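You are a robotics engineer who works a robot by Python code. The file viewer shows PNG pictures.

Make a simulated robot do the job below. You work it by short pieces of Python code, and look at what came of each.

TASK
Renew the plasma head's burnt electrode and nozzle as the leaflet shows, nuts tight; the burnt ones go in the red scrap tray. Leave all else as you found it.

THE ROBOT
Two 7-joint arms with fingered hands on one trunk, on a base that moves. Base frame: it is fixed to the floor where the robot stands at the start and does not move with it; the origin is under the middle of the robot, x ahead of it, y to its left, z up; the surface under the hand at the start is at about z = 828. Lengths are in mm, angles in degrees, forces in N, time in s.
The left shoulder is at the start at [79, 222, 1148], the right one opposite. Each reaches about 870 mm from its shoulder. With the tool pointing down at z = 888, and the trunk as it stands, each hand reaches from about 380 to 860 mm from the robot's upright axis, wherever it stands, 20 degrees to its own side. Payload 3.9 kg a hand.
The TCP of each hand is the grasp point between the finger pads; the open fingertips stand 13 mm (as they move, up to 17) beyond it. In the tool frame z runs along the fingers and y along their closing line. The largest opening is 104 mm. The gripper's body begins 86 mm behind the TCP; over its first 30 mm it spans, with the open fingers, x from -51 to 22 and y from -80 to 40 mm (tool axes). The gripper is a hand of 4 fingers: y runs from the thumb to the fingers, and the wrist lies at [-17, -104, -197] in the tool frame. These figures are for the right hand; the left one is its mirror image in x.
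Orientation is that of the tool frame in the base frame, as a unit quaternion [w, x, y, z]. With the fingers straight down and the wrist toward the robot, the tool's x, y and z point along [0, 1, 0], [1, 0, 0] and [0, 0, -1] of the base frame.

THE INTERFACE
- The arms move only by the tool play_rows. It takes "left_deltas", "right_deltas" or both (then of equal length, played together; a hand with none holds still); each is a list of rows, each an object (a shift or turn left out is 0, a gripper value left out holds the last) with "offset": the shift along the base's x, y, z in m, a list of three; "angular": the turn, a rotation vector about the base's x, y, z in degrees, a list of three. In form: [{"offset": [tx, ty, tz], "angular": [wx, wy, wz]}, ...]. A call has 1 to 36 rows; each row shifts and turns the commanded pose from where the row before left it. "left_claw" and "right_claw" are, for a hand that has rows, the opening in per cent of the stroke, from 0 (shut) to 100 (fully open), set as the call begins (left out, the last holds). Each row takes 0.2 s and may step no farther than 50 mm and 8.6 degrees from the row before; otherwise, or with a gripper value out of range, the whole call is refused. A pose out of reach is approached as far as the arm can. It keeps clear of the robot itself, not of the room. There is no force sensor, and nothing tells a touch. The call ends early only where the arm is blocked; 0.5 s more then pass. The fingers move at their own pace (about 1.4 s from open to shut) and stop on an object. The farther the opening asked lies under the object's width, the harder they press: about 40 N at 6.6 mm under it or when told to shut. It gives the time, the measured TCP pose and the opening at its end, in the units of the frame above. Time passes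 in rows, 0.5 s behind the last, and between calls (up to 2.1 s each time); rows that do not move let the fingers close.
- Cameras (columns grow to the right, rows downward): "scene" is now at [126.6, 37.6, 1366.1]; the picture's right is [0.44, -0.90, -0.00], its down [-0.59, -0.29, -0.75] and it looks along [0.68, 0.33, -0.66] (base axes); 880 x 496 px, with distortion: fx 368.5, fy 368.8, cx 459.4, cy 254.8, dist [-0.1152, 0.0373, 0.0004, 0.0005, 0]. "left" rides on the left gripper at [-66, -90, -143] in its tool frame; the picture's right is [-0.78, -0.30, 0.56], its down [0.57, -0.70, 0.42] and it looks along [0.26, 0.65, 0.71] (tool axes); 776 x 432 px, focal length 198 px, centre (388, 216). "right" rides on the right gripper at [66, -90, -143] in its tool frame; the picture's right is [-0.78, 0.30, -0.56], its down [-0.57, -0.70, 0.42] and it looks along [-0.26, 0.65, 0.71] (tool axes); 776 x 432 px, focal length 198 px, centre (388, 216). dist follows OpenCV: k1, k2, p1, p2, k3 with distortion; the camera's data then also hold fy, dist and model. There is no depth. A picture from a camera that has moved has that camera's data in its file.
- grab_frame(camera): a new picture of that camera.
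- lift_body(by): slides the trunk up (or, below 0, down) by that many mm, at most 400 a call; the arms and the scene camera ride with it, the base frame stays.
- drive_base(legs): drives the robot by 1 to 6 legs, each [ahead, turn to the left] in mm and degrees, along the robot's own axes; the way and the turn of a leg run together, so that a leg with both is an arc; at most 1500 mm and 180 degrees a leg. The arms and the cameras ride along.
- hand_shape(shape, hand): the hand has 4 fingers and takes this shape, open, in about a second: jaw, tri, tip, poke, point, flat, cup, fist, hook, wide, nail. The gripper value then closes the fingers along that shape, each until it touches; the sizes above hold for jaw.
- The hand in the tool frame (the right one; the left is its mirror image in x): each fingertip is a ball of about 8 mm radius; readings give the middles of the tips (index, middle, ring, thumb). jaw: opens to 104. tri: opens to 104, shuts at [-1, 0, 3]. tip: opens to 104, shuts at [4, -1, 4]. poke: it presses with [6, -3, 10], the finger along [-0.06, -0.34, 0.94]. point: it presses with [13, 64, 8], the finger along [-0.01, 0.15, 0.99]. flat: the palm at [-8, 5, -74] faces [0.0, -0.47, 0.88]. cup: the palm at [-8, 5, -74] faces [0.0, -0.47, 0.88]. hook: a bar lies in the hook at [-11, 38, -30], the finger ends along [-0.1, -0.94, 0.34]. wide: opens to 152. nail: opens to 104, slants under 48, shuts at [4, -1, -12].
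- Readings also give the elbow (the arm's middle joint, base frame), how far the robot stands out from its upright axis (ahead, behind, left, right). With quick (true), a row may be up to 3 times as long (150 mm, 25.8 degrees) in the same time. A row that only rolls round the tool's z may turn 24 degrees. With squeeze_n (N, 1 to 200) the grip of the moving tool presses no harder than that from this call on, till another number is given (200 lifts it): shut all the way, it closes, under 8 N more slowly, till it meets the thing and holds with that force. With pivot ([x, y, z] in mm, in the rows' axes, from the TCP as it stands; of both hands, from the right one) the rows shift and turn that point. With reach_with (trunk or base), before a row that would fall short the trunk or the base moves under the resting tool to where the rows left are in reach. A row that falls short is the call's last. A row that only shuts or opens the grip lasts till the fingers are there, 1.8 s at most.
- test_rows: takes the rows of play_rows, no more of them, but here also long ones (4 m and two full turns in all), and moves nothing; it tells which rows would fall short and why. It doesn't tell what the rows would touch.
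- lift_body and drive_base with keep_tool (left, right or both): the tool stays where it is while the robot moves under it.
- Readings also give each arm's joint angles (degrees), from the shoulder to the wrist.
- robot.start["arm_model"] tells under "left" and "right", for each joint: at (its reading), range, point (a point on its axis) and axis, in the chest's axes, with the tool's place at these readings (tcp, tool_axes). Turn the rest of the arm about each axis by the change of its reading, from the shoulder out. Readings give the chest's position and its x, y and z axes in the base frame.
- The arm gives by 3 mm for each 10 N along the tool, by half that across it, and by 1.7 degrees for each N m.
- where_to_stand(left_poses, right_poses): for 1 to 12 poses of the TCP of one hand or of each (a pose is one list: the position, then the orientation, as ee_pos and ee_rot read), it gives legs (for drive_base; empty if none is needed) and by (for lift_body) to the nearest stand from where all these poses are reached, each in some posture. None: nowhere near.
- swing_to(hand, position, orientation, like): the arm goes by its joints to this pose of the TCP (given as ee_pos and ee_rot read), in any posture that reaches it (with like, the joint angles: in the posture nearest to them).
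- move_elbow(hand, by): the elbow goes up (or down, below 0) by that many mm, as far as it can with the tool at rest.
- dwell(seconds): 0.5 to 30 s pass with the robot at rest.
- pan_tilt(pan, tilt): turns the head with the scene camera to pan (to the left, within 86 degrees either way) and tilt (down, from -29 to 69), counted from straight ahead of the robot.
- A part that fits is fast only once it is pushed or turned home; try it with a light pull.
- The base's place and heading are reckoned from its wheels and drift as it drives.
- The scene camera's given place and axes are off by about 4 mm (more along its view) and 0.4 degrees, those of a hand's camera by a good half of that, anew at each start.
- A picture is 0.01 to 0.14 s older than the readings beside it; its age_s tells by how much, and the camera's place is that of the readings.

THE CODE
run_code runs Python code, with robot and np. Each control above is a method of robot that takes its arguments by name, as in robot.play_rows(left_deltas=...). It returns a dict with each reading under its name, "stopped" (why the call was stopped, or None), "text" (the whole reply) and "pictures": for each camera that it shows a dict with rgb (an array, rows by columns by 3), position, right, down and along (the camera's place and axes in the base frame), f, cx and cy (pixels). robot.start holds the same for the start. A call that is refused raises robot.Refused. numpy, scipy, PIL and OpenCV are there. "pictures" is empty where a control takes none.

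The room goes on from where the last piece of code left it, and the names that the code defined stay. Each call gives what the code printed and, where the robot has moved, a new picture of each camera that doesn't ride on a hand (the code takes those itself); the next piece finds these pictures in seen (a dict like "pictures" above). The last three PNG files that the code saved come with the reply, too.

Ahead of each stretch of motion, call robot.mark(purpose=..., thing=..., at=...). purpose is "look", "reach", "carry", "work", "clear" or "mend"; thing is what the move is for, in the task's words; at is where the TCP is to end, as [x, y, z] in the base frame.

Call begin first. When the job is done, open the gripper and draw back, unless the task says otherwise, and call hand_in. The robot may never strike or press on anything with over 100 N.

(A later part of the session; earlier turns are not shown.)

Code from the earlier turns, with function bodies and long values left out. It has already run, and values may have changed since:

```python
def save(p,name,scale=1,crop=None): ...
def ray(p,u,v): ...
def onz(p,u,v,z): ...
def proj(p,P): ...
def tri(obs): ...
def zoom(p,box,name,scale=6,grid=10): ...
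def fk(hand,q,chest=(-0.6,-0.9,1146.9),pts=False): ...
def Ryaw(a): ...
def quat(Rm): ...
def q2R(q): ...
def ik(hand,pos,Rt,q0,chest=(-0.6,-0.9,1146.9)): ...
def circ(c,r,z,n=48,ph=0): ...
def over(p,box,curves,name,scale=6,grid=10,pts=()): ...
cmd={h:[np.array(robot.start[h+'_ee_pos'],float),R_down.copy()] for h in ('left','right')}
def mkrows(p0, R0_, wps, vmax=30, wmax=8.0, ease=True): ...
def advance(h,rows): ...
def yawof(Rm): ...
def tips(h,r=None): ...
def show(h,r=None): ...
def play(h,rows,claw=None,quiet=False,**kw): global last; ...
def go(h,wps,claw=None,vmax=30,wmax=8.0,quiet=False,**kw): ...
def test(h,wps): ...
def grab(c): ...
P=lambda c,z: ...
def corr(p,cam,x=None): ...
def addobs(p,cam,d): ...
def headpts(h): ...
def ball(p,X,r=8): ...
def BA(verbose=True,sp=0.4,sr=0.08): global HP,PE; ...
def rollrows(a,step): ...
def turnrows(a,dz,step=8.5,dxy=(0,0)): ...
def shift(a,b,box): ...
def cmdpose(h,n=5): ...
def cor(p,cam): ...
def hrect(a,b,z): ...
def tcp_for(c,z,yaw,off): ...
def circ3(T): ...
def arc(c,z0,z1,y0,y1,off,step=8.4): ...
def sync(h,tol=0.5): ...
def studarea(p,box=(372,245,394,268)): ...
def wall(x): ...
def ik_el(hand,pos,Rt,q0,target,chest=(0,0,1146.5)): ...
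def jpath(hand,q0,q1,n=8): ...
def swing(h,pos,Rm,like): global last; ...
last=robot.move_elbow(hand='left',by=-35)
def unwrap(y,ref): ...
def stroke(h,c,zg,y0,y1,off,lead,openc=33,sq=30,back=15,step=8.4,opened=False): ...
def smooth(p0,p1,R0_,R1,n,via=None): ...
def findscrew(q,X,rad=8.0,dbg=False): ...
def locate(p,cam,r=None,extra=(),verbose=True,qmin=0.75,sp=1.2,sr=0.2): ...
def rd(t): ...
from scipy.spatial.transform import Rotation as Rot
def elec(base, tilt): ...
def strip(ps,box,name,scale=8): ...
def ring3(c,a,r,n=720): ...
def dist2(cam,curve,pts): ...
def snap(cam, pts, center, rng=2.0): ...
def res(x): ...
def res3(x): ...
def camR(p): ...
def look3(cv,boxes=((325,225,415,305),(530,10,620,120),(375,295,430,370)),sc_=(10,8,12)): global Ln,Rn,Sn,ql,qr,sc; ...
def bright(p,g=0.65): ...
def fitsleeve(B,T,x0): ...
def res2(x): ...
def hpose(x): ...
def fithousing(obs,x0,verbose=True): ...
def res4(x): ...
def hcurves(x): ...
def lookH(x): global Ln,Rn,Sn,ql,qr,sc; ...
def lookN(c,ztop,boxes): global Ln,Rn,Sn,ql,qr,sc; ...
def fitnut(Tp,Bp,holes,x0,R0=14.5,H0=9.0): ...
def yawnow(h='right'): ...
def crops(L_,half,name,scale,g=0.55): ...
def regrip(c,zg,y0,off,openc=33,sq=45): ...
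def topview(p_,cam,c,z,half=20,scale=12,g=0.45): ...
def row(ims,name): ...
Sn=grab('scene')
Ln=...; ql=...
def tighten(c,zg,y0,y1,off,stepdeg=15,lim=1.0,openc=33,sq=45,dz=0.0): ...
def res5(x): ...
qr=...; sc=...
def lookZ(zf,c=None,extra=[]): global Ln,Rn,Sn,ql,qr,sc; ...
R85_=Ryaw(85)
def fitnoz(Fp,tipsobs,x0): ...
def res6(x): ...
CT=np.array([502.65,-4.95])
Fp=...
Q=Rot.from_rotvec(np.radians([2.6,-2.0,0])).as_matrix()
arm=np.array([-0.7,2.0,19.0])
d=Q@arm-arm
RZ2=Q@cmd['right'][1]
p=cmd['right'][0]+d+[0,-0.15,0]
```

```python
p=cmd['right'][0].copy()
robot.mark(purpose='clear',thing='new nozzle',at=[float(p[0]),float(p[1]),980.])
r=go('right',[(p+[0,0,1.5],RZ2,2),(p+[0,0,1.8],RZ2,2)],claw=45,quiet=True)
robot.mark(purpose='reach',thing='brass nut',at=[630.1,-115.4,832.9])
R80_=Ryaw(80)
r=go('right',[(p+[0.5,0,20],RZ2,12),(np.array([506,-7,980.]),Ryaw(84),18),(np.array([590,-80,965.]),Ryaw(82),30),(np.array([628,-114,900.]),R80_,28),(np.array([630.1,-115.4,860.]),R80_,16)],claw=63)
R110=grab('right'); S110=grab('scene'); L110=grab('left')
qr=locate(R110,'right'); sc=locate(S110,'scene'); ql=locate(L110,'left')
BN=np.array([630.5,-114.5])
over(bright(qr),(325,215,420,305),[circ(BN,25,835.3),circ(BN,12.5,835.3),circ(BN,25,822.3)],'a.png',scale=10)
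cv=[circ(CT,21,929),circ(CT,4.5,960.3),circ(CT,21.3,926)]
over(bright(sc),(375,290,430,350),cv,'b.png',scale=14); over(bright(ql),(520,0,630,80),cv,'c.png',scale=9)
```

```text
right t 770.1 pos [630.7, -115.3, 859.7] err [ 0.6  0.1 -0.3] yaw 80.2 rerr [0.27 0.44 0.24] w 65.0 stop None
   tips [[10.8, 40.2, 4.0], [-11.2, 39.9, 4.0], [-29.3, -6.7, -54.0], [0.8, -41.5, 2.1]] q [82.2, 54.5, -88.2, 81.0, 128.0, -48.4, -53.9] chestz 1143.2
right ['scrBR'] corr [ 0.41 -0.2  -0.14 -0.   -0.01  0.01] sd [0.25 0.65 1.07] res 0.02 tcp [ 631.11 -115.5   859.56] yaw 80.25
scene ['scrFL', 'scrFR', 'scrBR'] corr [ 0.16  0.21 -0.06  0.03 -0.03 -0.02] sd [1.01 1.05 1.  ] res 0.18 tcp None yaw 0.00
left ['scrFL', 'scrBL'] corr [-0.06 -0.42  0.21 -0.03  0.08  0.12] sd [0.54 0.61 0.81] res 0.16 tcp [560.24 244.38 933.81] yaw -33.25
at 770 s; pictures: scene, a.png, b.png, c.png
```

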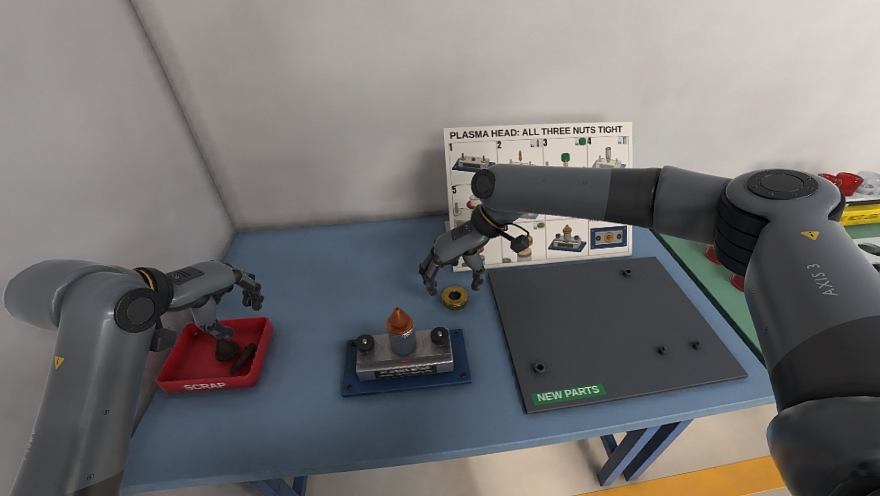

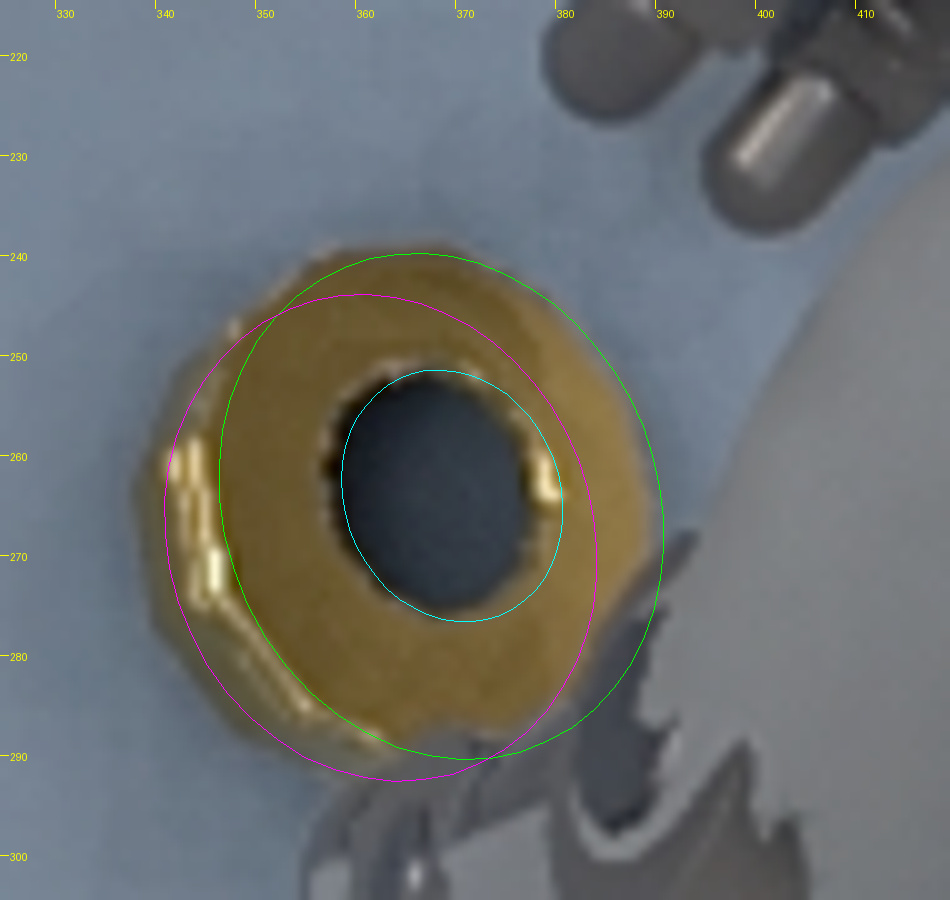

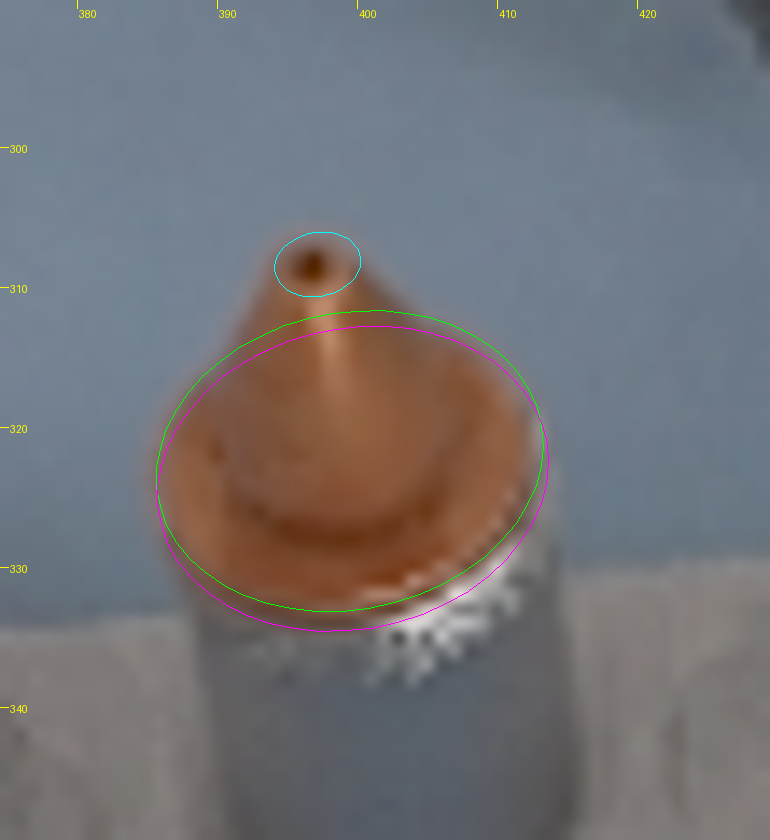

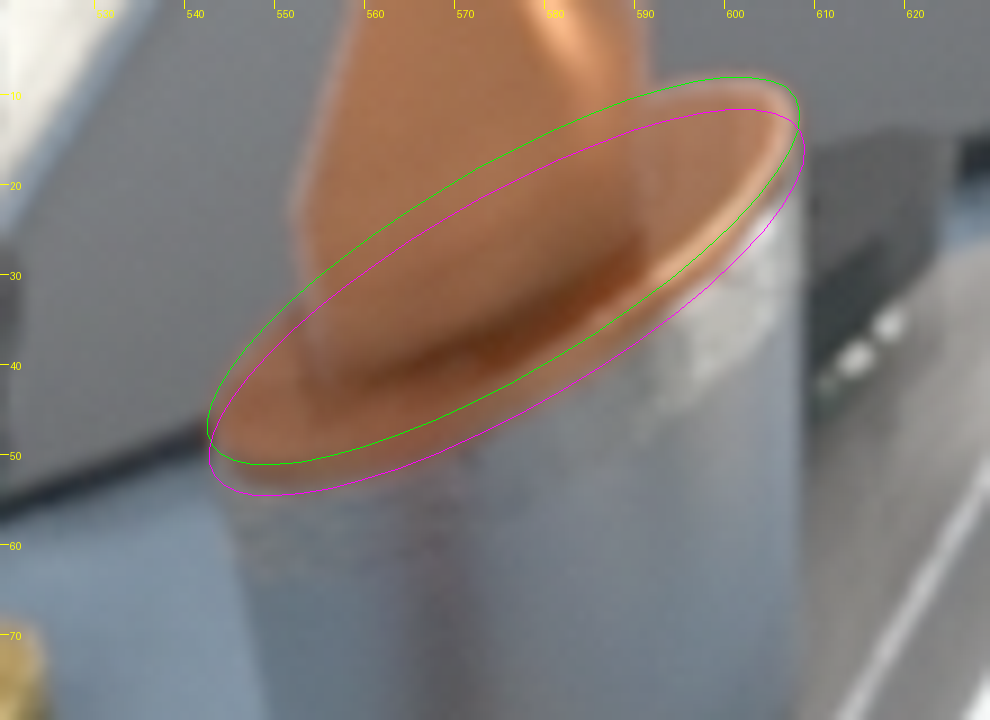

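```python
g=onz(qr,367.6,263.2,835.3); print(g, qr['R'].T@(g-qr['tcp']))
want=tcp_for(g[:2],832.9,80,np.array([-0.2,0.4])); tg=cmd['right'][0]+0.8*(want-qr['tcp'])*[1,1,0]; tg[2]=833.2; print(tg)
r=go('right',[(tg+[0,0,10],R80_,10),(tg,R80_,5)],quiet=True)
r=play('right',[{},{},{}],claw=0,squeeze_n=30)
R111=grab('right')
t2=tcp_for(CT,962,178,np.array([-0.2,0.4]))
p=cmd['right'][0].copy()
wps=[(p+[0,0,14],R80_,7),(np.array([615,-105,915.]),Ryaw(100),26),(np.array([560,-55,980.]),Ryaw(145),26),(t2+[3,-3,22],Ryaw(175),20),(t2+[0,0,17],Ryaw(178),6),(t2,Ryaw(178),6)]
t=test('right',wps)
if 'every row is in reach' in t['text']:
    robot.mark(purpose='carry',thing='brass nut',at=[float(t2[0]),float(t2[1]),935.5])
    r=go('right',wps)
    def lookB(zt):
        global qr,ql,sc,Rn,Sn,Ln
        Rn=grab('right'); Sn=grab('scene'); Ln=grab('left')
        qr=locate(Rn,'right'); ql=locate(Ln,'left',verbose=False); sc=locate(Sn,'scene',verbose=False)
        cv=[circ(CT,25.5,zt),circ(CT,12.5,zt),circ(CT,25.5,zt-13),circ(CT,4.5,960.3),circ(CT,21,929)]
        over(bright(qr),(340,210,430,300),cv,'a.png',scale=10); over(bright(sc),(370,285,430,350),cv,'b.png',scale=14); over(bright(ql),(520,0,630,80),cv,'c.png',scale=9)
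    lookB(964)
```

```text
[ 627.75 -114.96  835.3 ] [ 3.2  -0.11 24.29]
[ 627.21 -115.25  833.2 ]
right t 773.1 pos [627.4, -115.6, 833.3] err [ 0.19 -0.35  0.1 ] yaw 80.2 rerr [0.27 0.44 0.24] w 37.0 stop None
   tips [[8.8, 27.5, 3.7], [-11.1, 28.6, 3.3], [-29.8, -7.2, -60.2], [-1.4, -31.3, 2.4]] q [79.5, 53.0, -88.7, 80.0, 127.2, -46.1, -55.5] chestz 1149.1
every row is in reach
right fingertips at the last pose, as now bent (base frame): [[475.0, -13.0, 957.0], [475.0, 7.0, 957.0], [511.0, 25.0, 1021.0], [534.0, -5.0, 958.0]]
right t 777.6 pos [503.0, -4.8, 961.1] err [-0.04  0.36 -0.9 ] yaw 178.1 rerr [-0.33 -0.16  0.06] w 36.5 stop None
   tips [[8.8, 28.5, 4.0], [-11.1, 28.6, 3.3], [-30.3, -4.1, -63.9], [0.2, -30.9, 2.7]] q [91.6, 31.8, -76.1, 76.1, 130.0, -104.5, -111.5] chestz 1146.3
right ['scrBL', 'scrFR', 'scrBR'] corr [ 1.07 -0.02 -1.66  0.04 -0.08  0.13] sd [0.44 0.46 0.51] res 0.23 tcp [504.07  -4.82 959.44] yaw 178.19
at 778 s; pictures: scene, a.png, b.png, c.png
```

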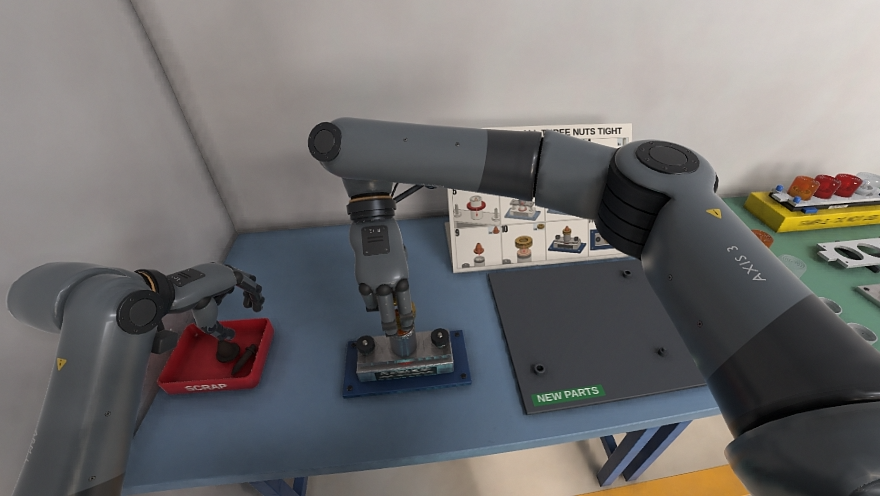

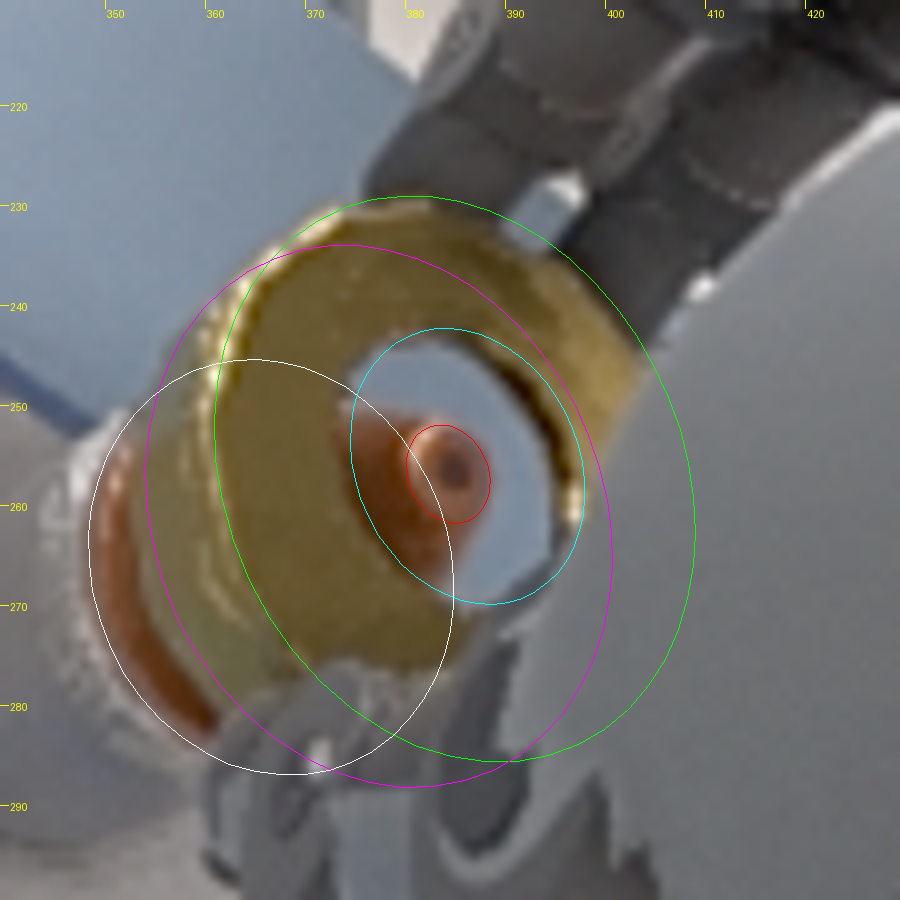

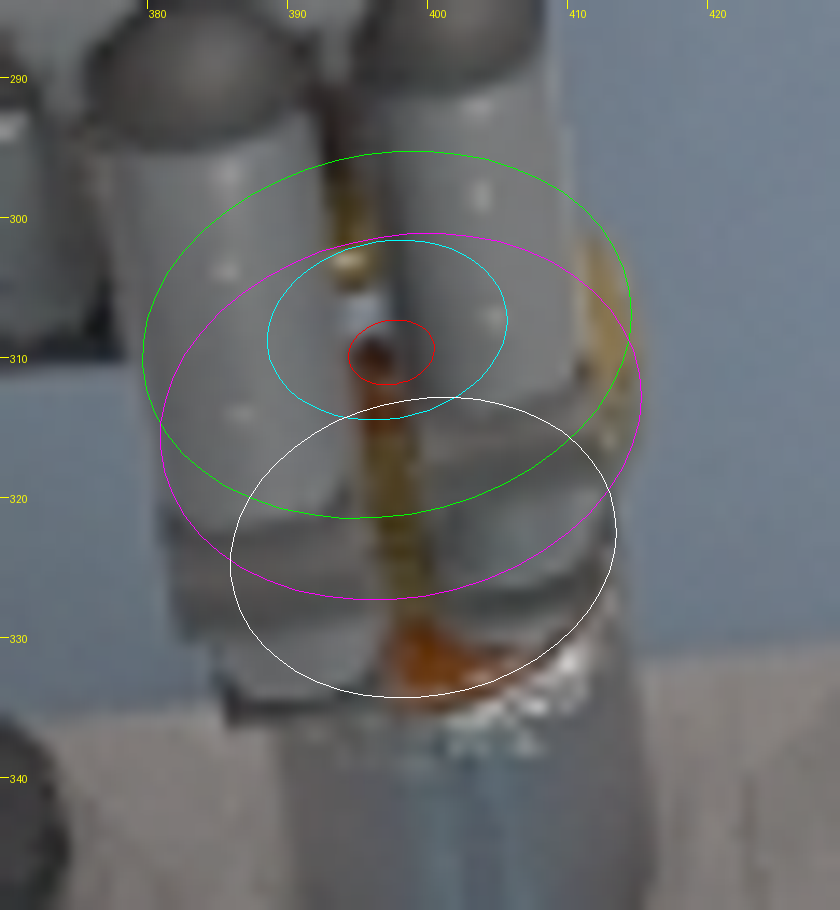

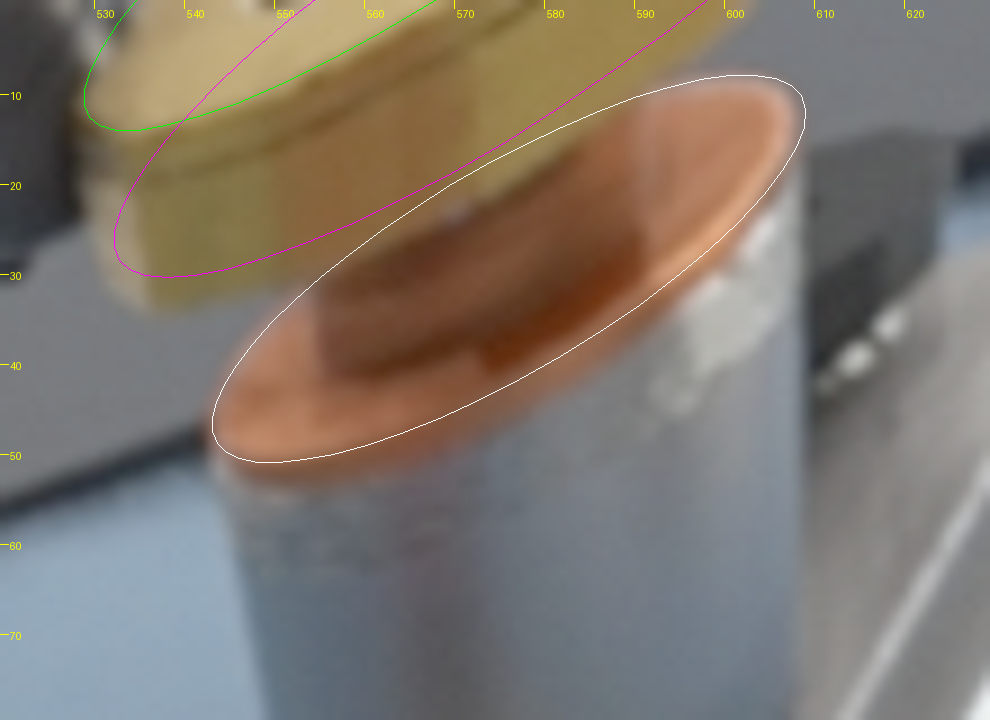

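```python
p=cmd['right'][0]+[0,0.3,-15.5]; R178=Ryaw(178)
r=go('right',[(p,R178,4)])
lookB(946.5)
```

```text
right t 778.7 pos [502.2, -4.4, 946.6] err [-0.84  0.46  0.1 ] yaw 178.1 rerr [-0.24 -0.08  0.06] w 36.5 stop None
   tips [[8.8, 28.5, 4.0], [-11.1, 28.6, 3.3], [-30.3, -4.1, -63.9], [0.2, -30.9, 2.7]] q [90.3, 31.1, -76.5, 75.9, 128.7, -103.6, -112.0] chestz 1146.3
right ['scrBL', 'scrFR', 'scrBR'] corr [-0.41 -0.19 -0.66  0.1  -0.06  0.1 ] sd [0.4  0.42 0.48] res 0.39 tcp [501.79  -4.59 945.94] yaw 178.16
at 779 s; pictures: scene, a.png, b.png, c.png
```

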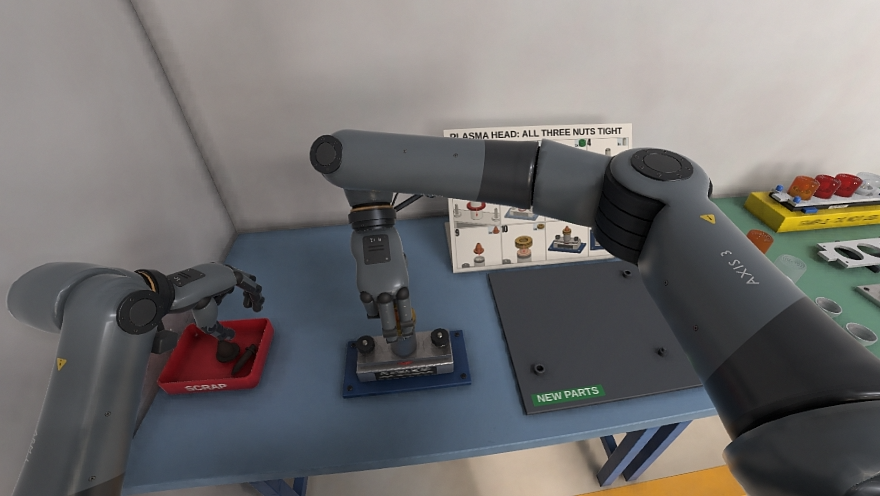

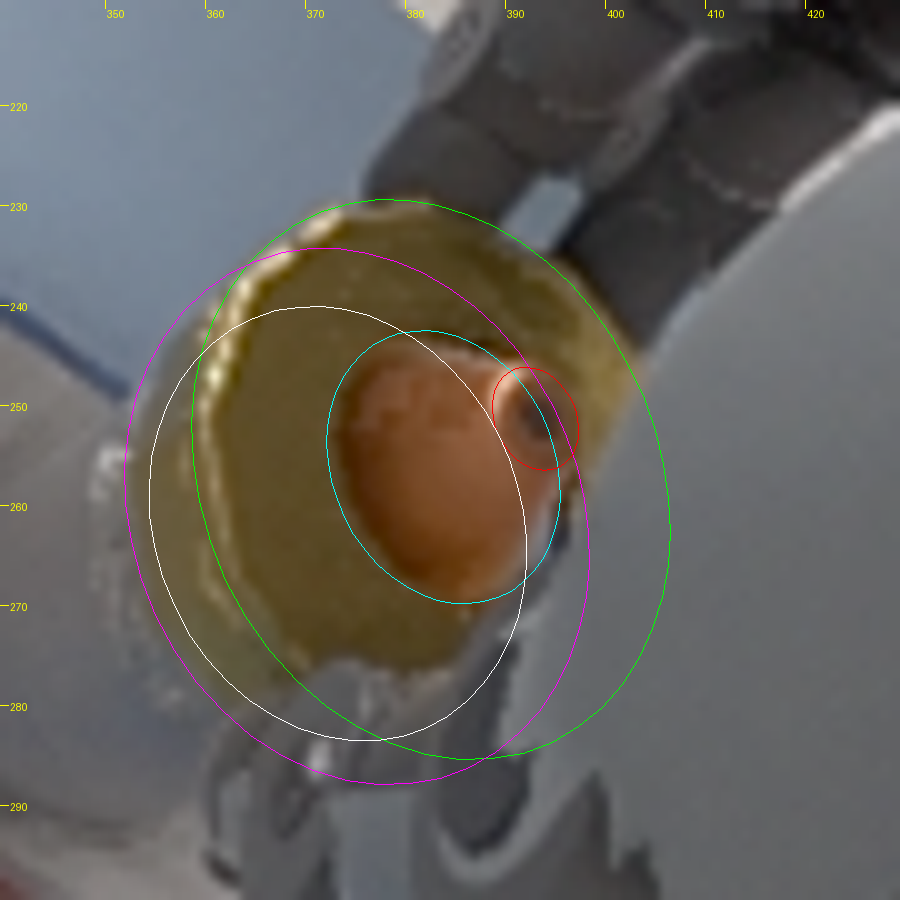

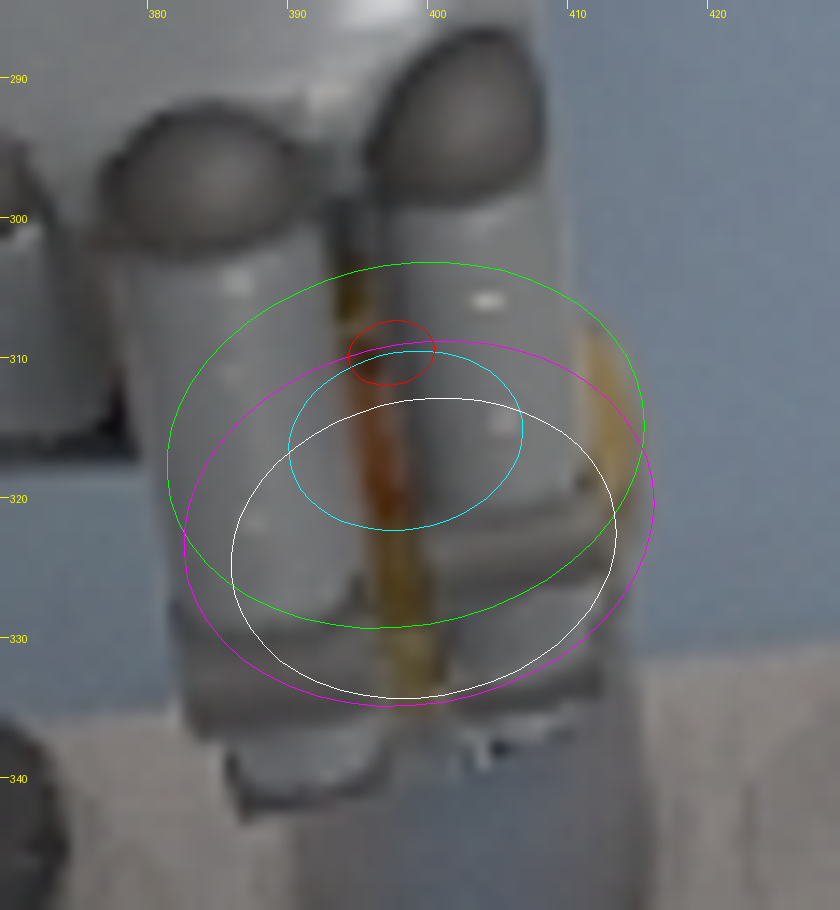

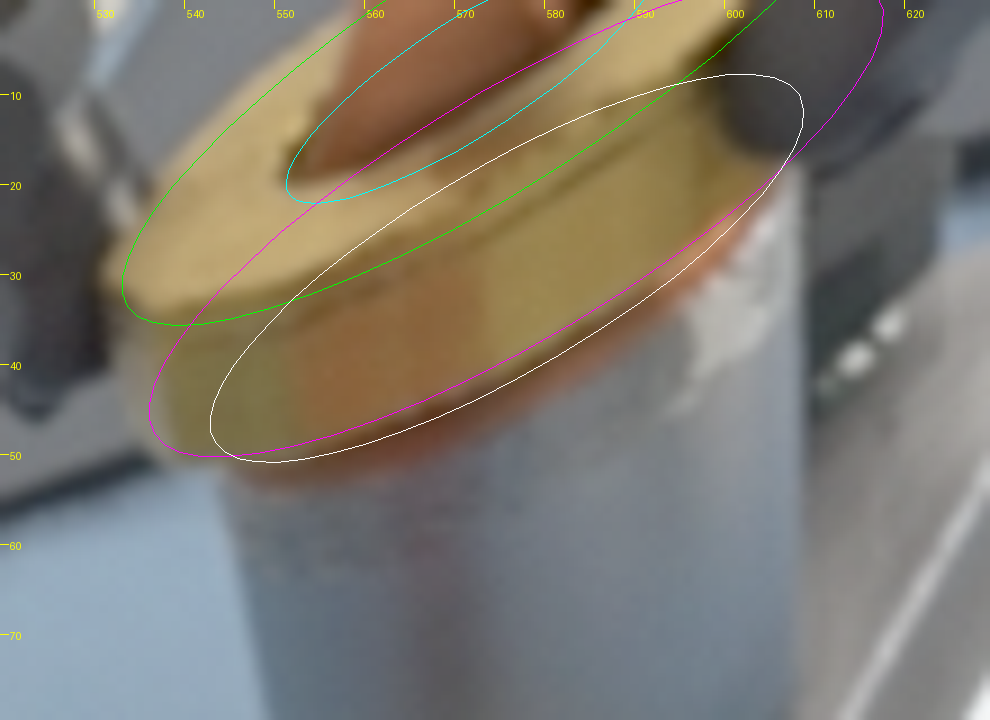

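```python
p=cmd['right'][0]+[-0.2,0,0]
r=go('right',[(np.array([p[0],p[1],933.5]),R178,1.9)])
lookB(938)
print(cmd['right'][0],cmdpose('right'))
```

```text
right t 780.3 pos [502.3, -5.1, 935.3] err [-0.54 -0.24  1.8 ] yaw 178.1 rerr [-0.24 -0.08  0.06] w 36.5 stop None
   tips [[8.8, 28.5, 4.0], [-11.1, 28.6, 3.3], [-30.2, -3.6, -64.3], [0.2, -30.9, 2.7]] q [90.0, 30.7, -77.9, 75.5, 128.5, -102.5, -113.0] chestz 1146.9
right ['scrBL', 'scrFR', 'scrBR'] corr [-0.42 -2.   -1.56 -0.07 -0.02  0.02] sd [0.37 0.39 0.45] res 0.25 tcp [501.88  -7.1  933.74] yaw 178.07
[502.84  -4.86 933.5 ] [503.11  -4.77 932.18]
at 780 s; pictures: scene, a.png, b.png, c.png
```

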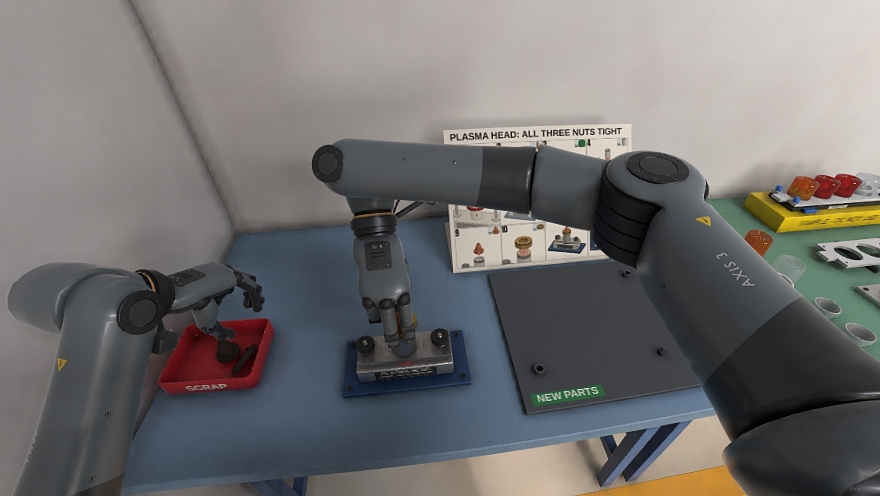

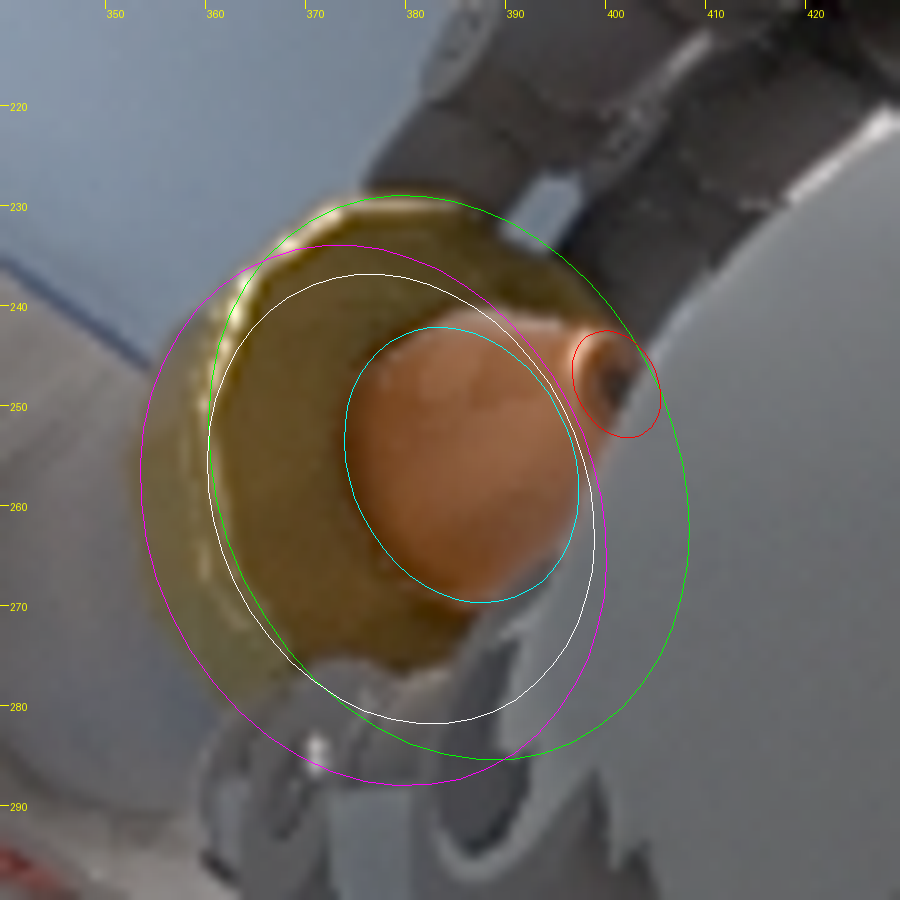

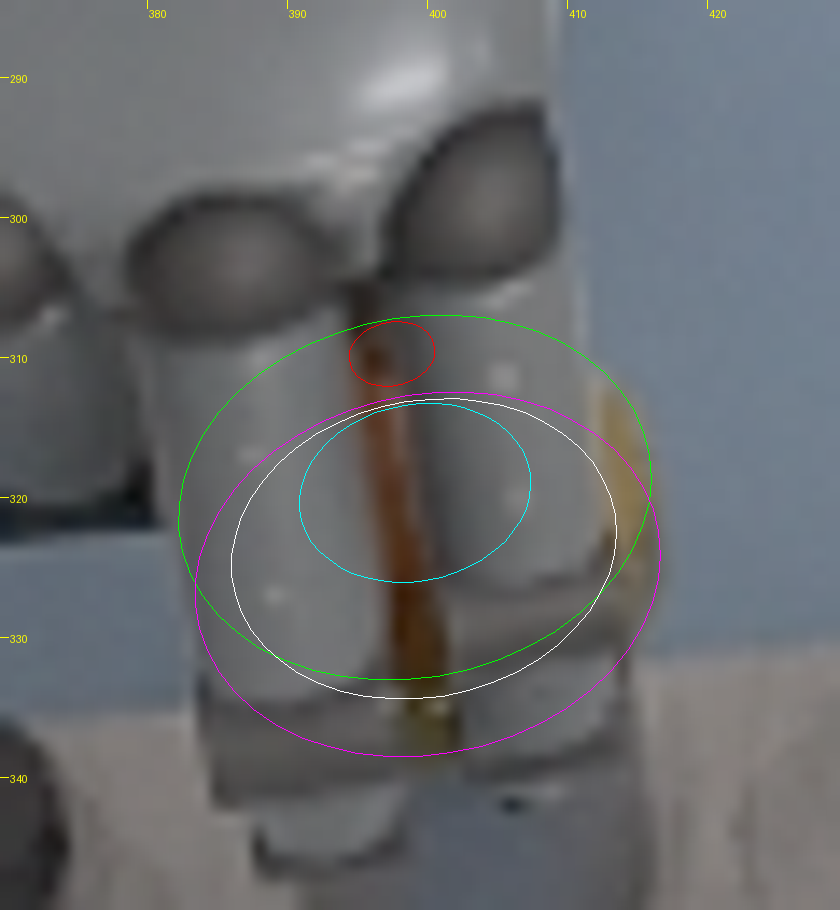

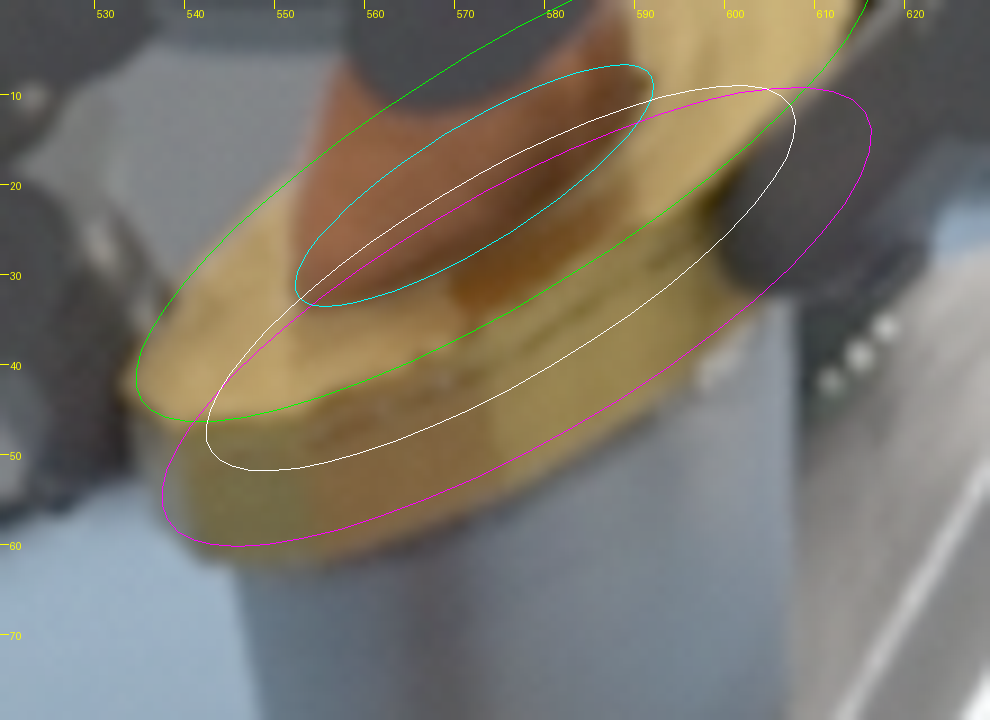

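```python
ob=np.array([-0.1,0.2])
wps=arc(CT,934.0,933.0,178,-30,ob)
t=test('right',wps)
if 'every row is in reach' in t['text']:
    robot.mark(purpose='work',thing='brass nut',at=[float(CT[0]),float(CT[1]),931.])
    r=go('right',wps); TB=208
    PB=[grab('left')]; PBr=[grab('right')]
    print(cmd['right'][0],cmdpose('right'))
    stroke('right',CT,935.2,180,-30,ob,-2.5,openc=63,sq=30); TB+=210
    PB.append(grab('left')); PBr.append(grab('right'))
    print(cmd['right'][0],cmdpose('right'))
    strip(PB,(520,0,630,80),'c.png',7); strip(PBr,(340,210,430,300),'a.png',8)
```

```text
every row is in reach
right fingertips at the last pose, as now bent (base frame): [[533.0, -12.0, 929.0], [522.0, -28.0, 929.0], [484.0, -29.0, 997.0], [476.0, 10.0, 930.0]]
right t 785.7 pos [502.4, -5.4, 934.2] err [-0.13 -0.64  1.2 ] yaw -29.7 rerr [ 0.29 -0.5   0.26] w 36.5 stop None
   tips [[8.7, 29.0, 4.1], [-11.1, 28.6, 3.3], [-30.2, -3.6, -64.3], [0.2, -30.9, 2.7]] q [103.9, 43.2, -100.3, 123.9, 66.7, -87.0, 134.6] chestz 1146.3
[502.53  -4.76 933.  ] [502.55  -4.65 932.65]
t 796.9 zg 935.2 z0 935.8 z1 934.9 yaw -29.9 c0 [501.87  -5.62  23.75] [1.3  0.74] c1 [503.03  -3.88  23.55] [1.84 0.8 ] w 36.7 None
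[502.53  -4.76 932.7 ] [503.07  -5.35 932.55]
at 797 s; pictures: scene, c.png, a.png
```

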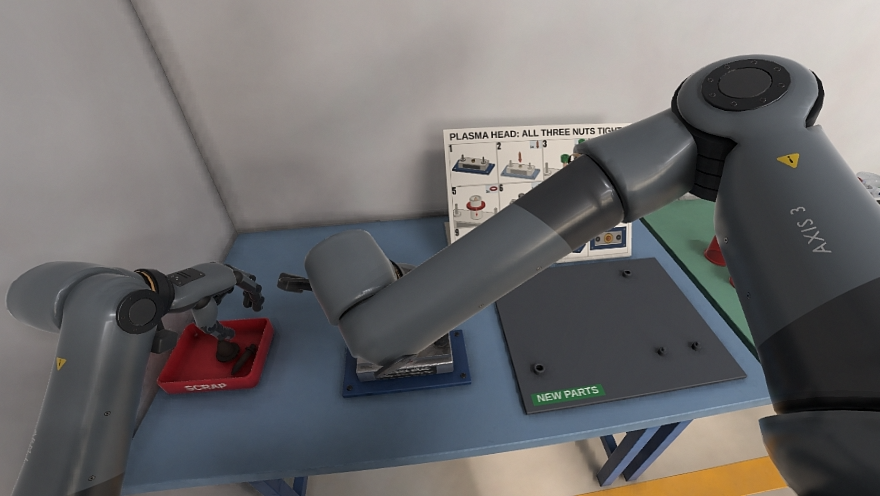

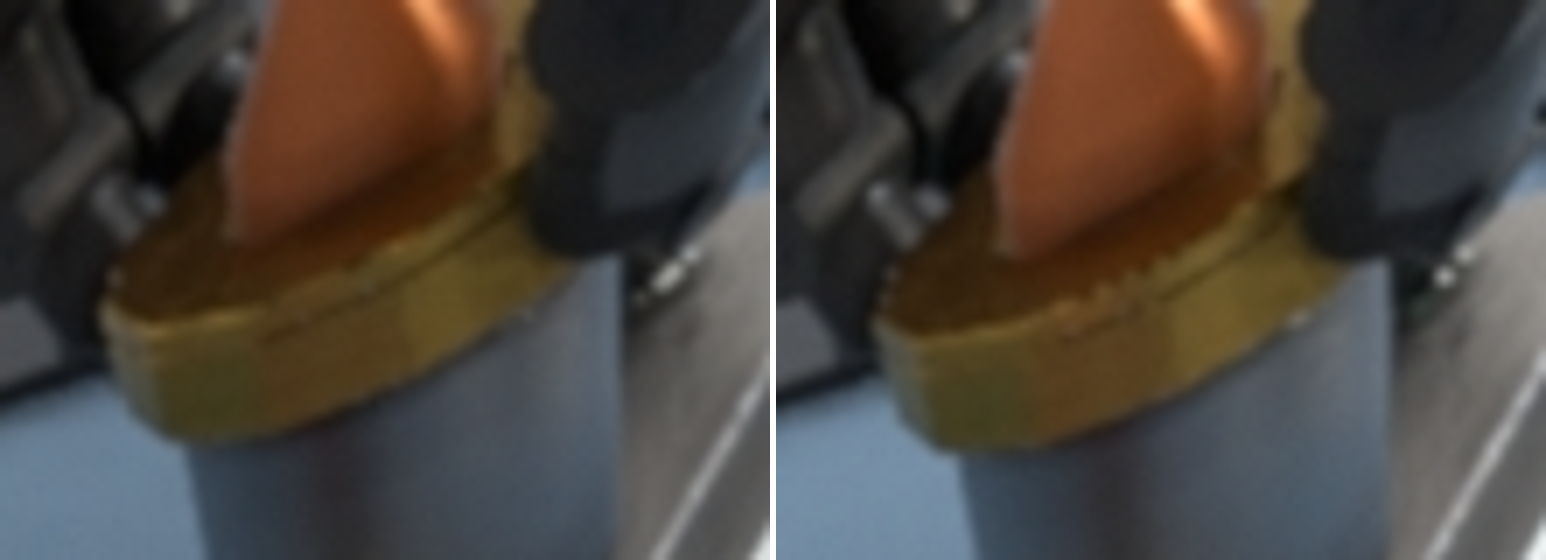

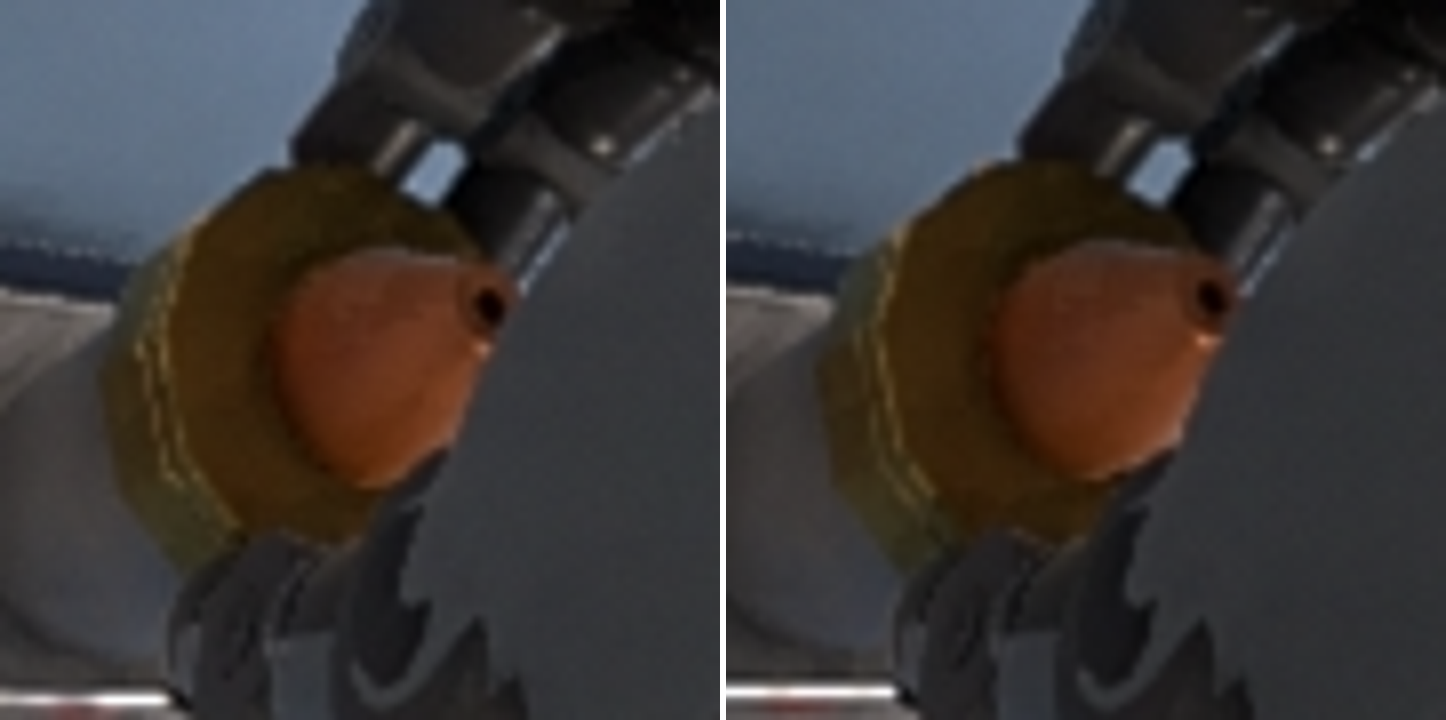

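```python
for k in range(3):
    stroke('right',CT,935.4-1.5*TB/360,180,-30,ob,-1.3,openc=63,sq=30); TB+=210
    PB.append(grab('left'))
    print(TB,[last['right_fingertips'][i] for i in (0,1,3)],cmdpose('right')-cmd['right'][0])
    if last['stopped'] or yawnow()>-29.0: break
strip(PB,(525,15,615,80),'c.png',4)
```

```text
t 808.0 zg 933.7 z0 934.8 z1 933.3 yaw -29.9 c0 [501.06  -6.15  24.26] [0.92 1.73] c1 [502.7   -6.14  23.7 ] [-1.21  0.8 ] w 37.9 None
628 [[8.6, 28.3, 4.5], [-11.3, 28.2, 4.5], [-1.2, -29.9, 3.0]] [ 1.31 -0.61 -0.91]
t 820.0 zg 932.8 z0 931.6 z1 930.7 yaw -30.1 c0 [503.06  -5.91  24.36] [-0.21  1.85] c1 [504.39  -3.79  23.88] [1.27 0.61] w 37.3 None
838 [[9.2, 28.9, 3.5], [-10.8, 27.4, 4.0], [-0.9, -30.2, 3.6]] [ 1.4  -1.37 -2.38]
t 833.0 zg 931.9 z0 929.6 z1 928.9 yaw -29.7 c0 [502.7   -7.26  24.41] [0.64 2.1 ] c1 [502.67  -4.52  24.07] [-0.27  1.25] w 37.1 None
1048 [[8.8, 29.4, 3.4], [-10.5, 29.0, 3.7], [-1.4, -29.8, 3.0]] [ 1.37 -1.14 -3.68]
at 833 s; pictures: scene, c.png
```

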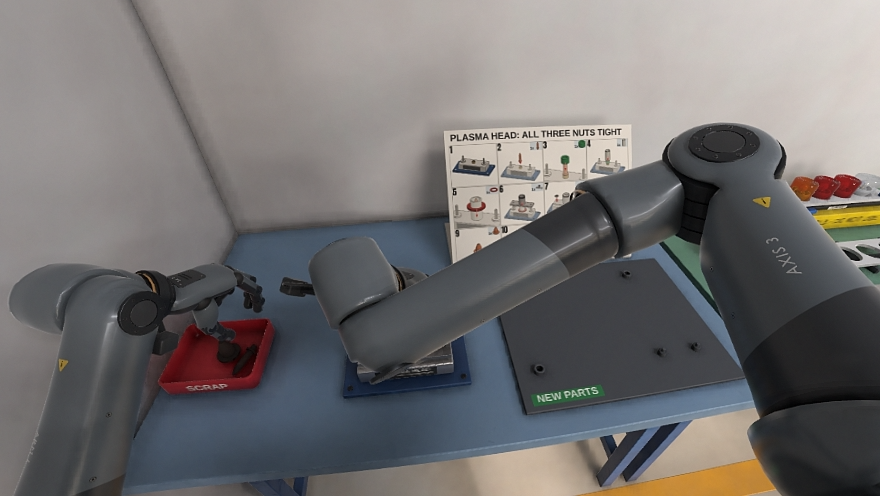

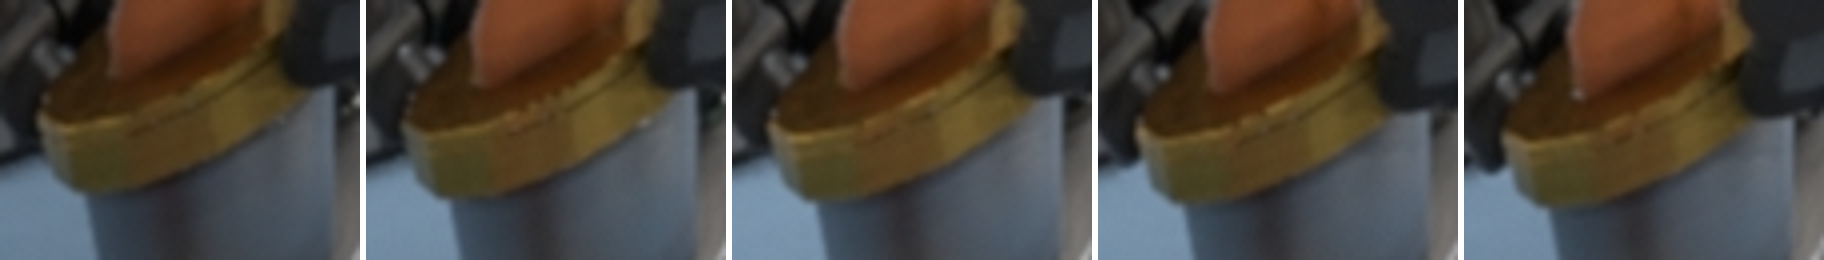

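```python
sync('right')
ob2=np.array([0.0,0.6])
regrip(CT,931.0,180,ob2,openc=63,sq=45)
PT=[grab('left')]; y=180; z=931.0; done=False
while y>-30 and not done:
    lag=(yawnow()-y+180)%360-180
    st=45 if lag<0.45 and y>100 else (22.5 if lag<0.8 else 10)
    yn=max(-30,y-st); zn=z-1.5*(y-yn)/360
    go('right',arc(CT,z,zn,y,yn,ob2,step=7.6),quiet=True); TB+=y-yn; y=yn; z=zn
    lag=(yawnow()-y+180)%360-180
    PT.append(grab('left'))
    print('yaw',y,'TB',TB,'lag %.2f'%lag,last['right_ee_pos'],[last['right_fingertips'][i] for i in (0,1,3)],last['stopped'])
    if lag>1.9 or last['stopped']: done=True
print(done)
strip(PT[-4:],(525,5,620,80),'c.png',5)
```

```text
right t 839.6 pos [504.5, -4.8, 931.6] err [1.25 0.15 0.6 ] yaw -180.0 rerr [-0.16 -0.16 -0.  ] w 35.6 stop None
   tips [[9.8, 29.7, 3.9], [-11.4, 28.9, 4.3], [-29.9, -6.1, -59.9], [-1.4, -28.8, 2.8]] q [89.6, 30.2, -77.4, 75.2, 127.5, -103.5, -114.5] chestz 1144.3
yaw 135 TB 1093 lag 0.28 [502.8, -4.3, 932.3] [[9.8, 29.7, 3.9], [-11.4, 28.9, 4.3], [-1.4, -28.8, 2.8]] None
yaw 90 TB 1138 lag 1.03 [501.3, -6.5, 930.8] [[8.5, 29.1, 4.5], [-11.4, 28.9, 4.3], [-3.8, -29.1, 2.5]] None
yaw 80 TB 1148 lag 1.51 [501.7, -5.1, 931.3] [[8.5, 29.1, 4.5], [-11.4, 28.9, 4.3], [-3.8, -29.1, 2.5]] None
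yaw 70 TB 1158 lag 1.70 [502.0, -4.9, 931.2] [[8.5, 29.1, 4.5], [-11.4, 28.9, 4.3], [-3.9, -30.0, 3.2]] None
yaw 60 TB 1168 lag 1.04 [500.0, 8.1, 930.8] [[7.7, 17.3, 1.3], [-11.0, 21.6, 3.0], [11.7, 10.8, -10.6]] None
yaw 50 TB 1178 lag 1.35 [502.2, 8.7, 935.3] [[7.8, 16.4, 5.3], [-10.9, 20.3, 6.6], [9.2, 13.2, -8.4]] None
yaw 40 TB 1188 lag 0.97 [505.0, 6.9, 935.9] [[8.2, 18.1, 5.5], [-10.8, 18.9, 6.6], [8.3, 13.4, -8.0]] None
yaw 30 TB 1198 lag 1.28 [508.2, 5.5, 936.8] [[8.2, 18.1, 5.5], [-10.8, 18.9, 6.6], [8.3, 13.4, -8.0]] None
yaw 20 TB 1208 lag 0.62 [510.7, 3.6, 937.5] [[8.2, 18.1, 5.5], [-11.4, 17.7, 5.8], [9.1, 14.1, -7.9]] None
yaw -2.5 TB 1230.5 lag -0.26 [515.9, -2.7, 938.5] [[8.2, 18.1, 5.5], [-11.6, 15.0, 6.2], [9.1, 14.1, -7.9]] None
yaw -25.0 TB 1253.0 lag -0.01 [516.9, -7.7, 936.7] [[7.9, 19.1, 4.0], [-11.6, 15.0, 6.2], [8.3, 15.1, -7.6]] None
yaw -30 TB 1258.0 lag -0.51 [516.9, -10.2, 936.4] [[7.9, 19.1, 4.0], [-11.1, 13.6, 5.2], [8.3, 15.1, -7.6]] None
False
at 852 s; pictures: scene, c.png
```

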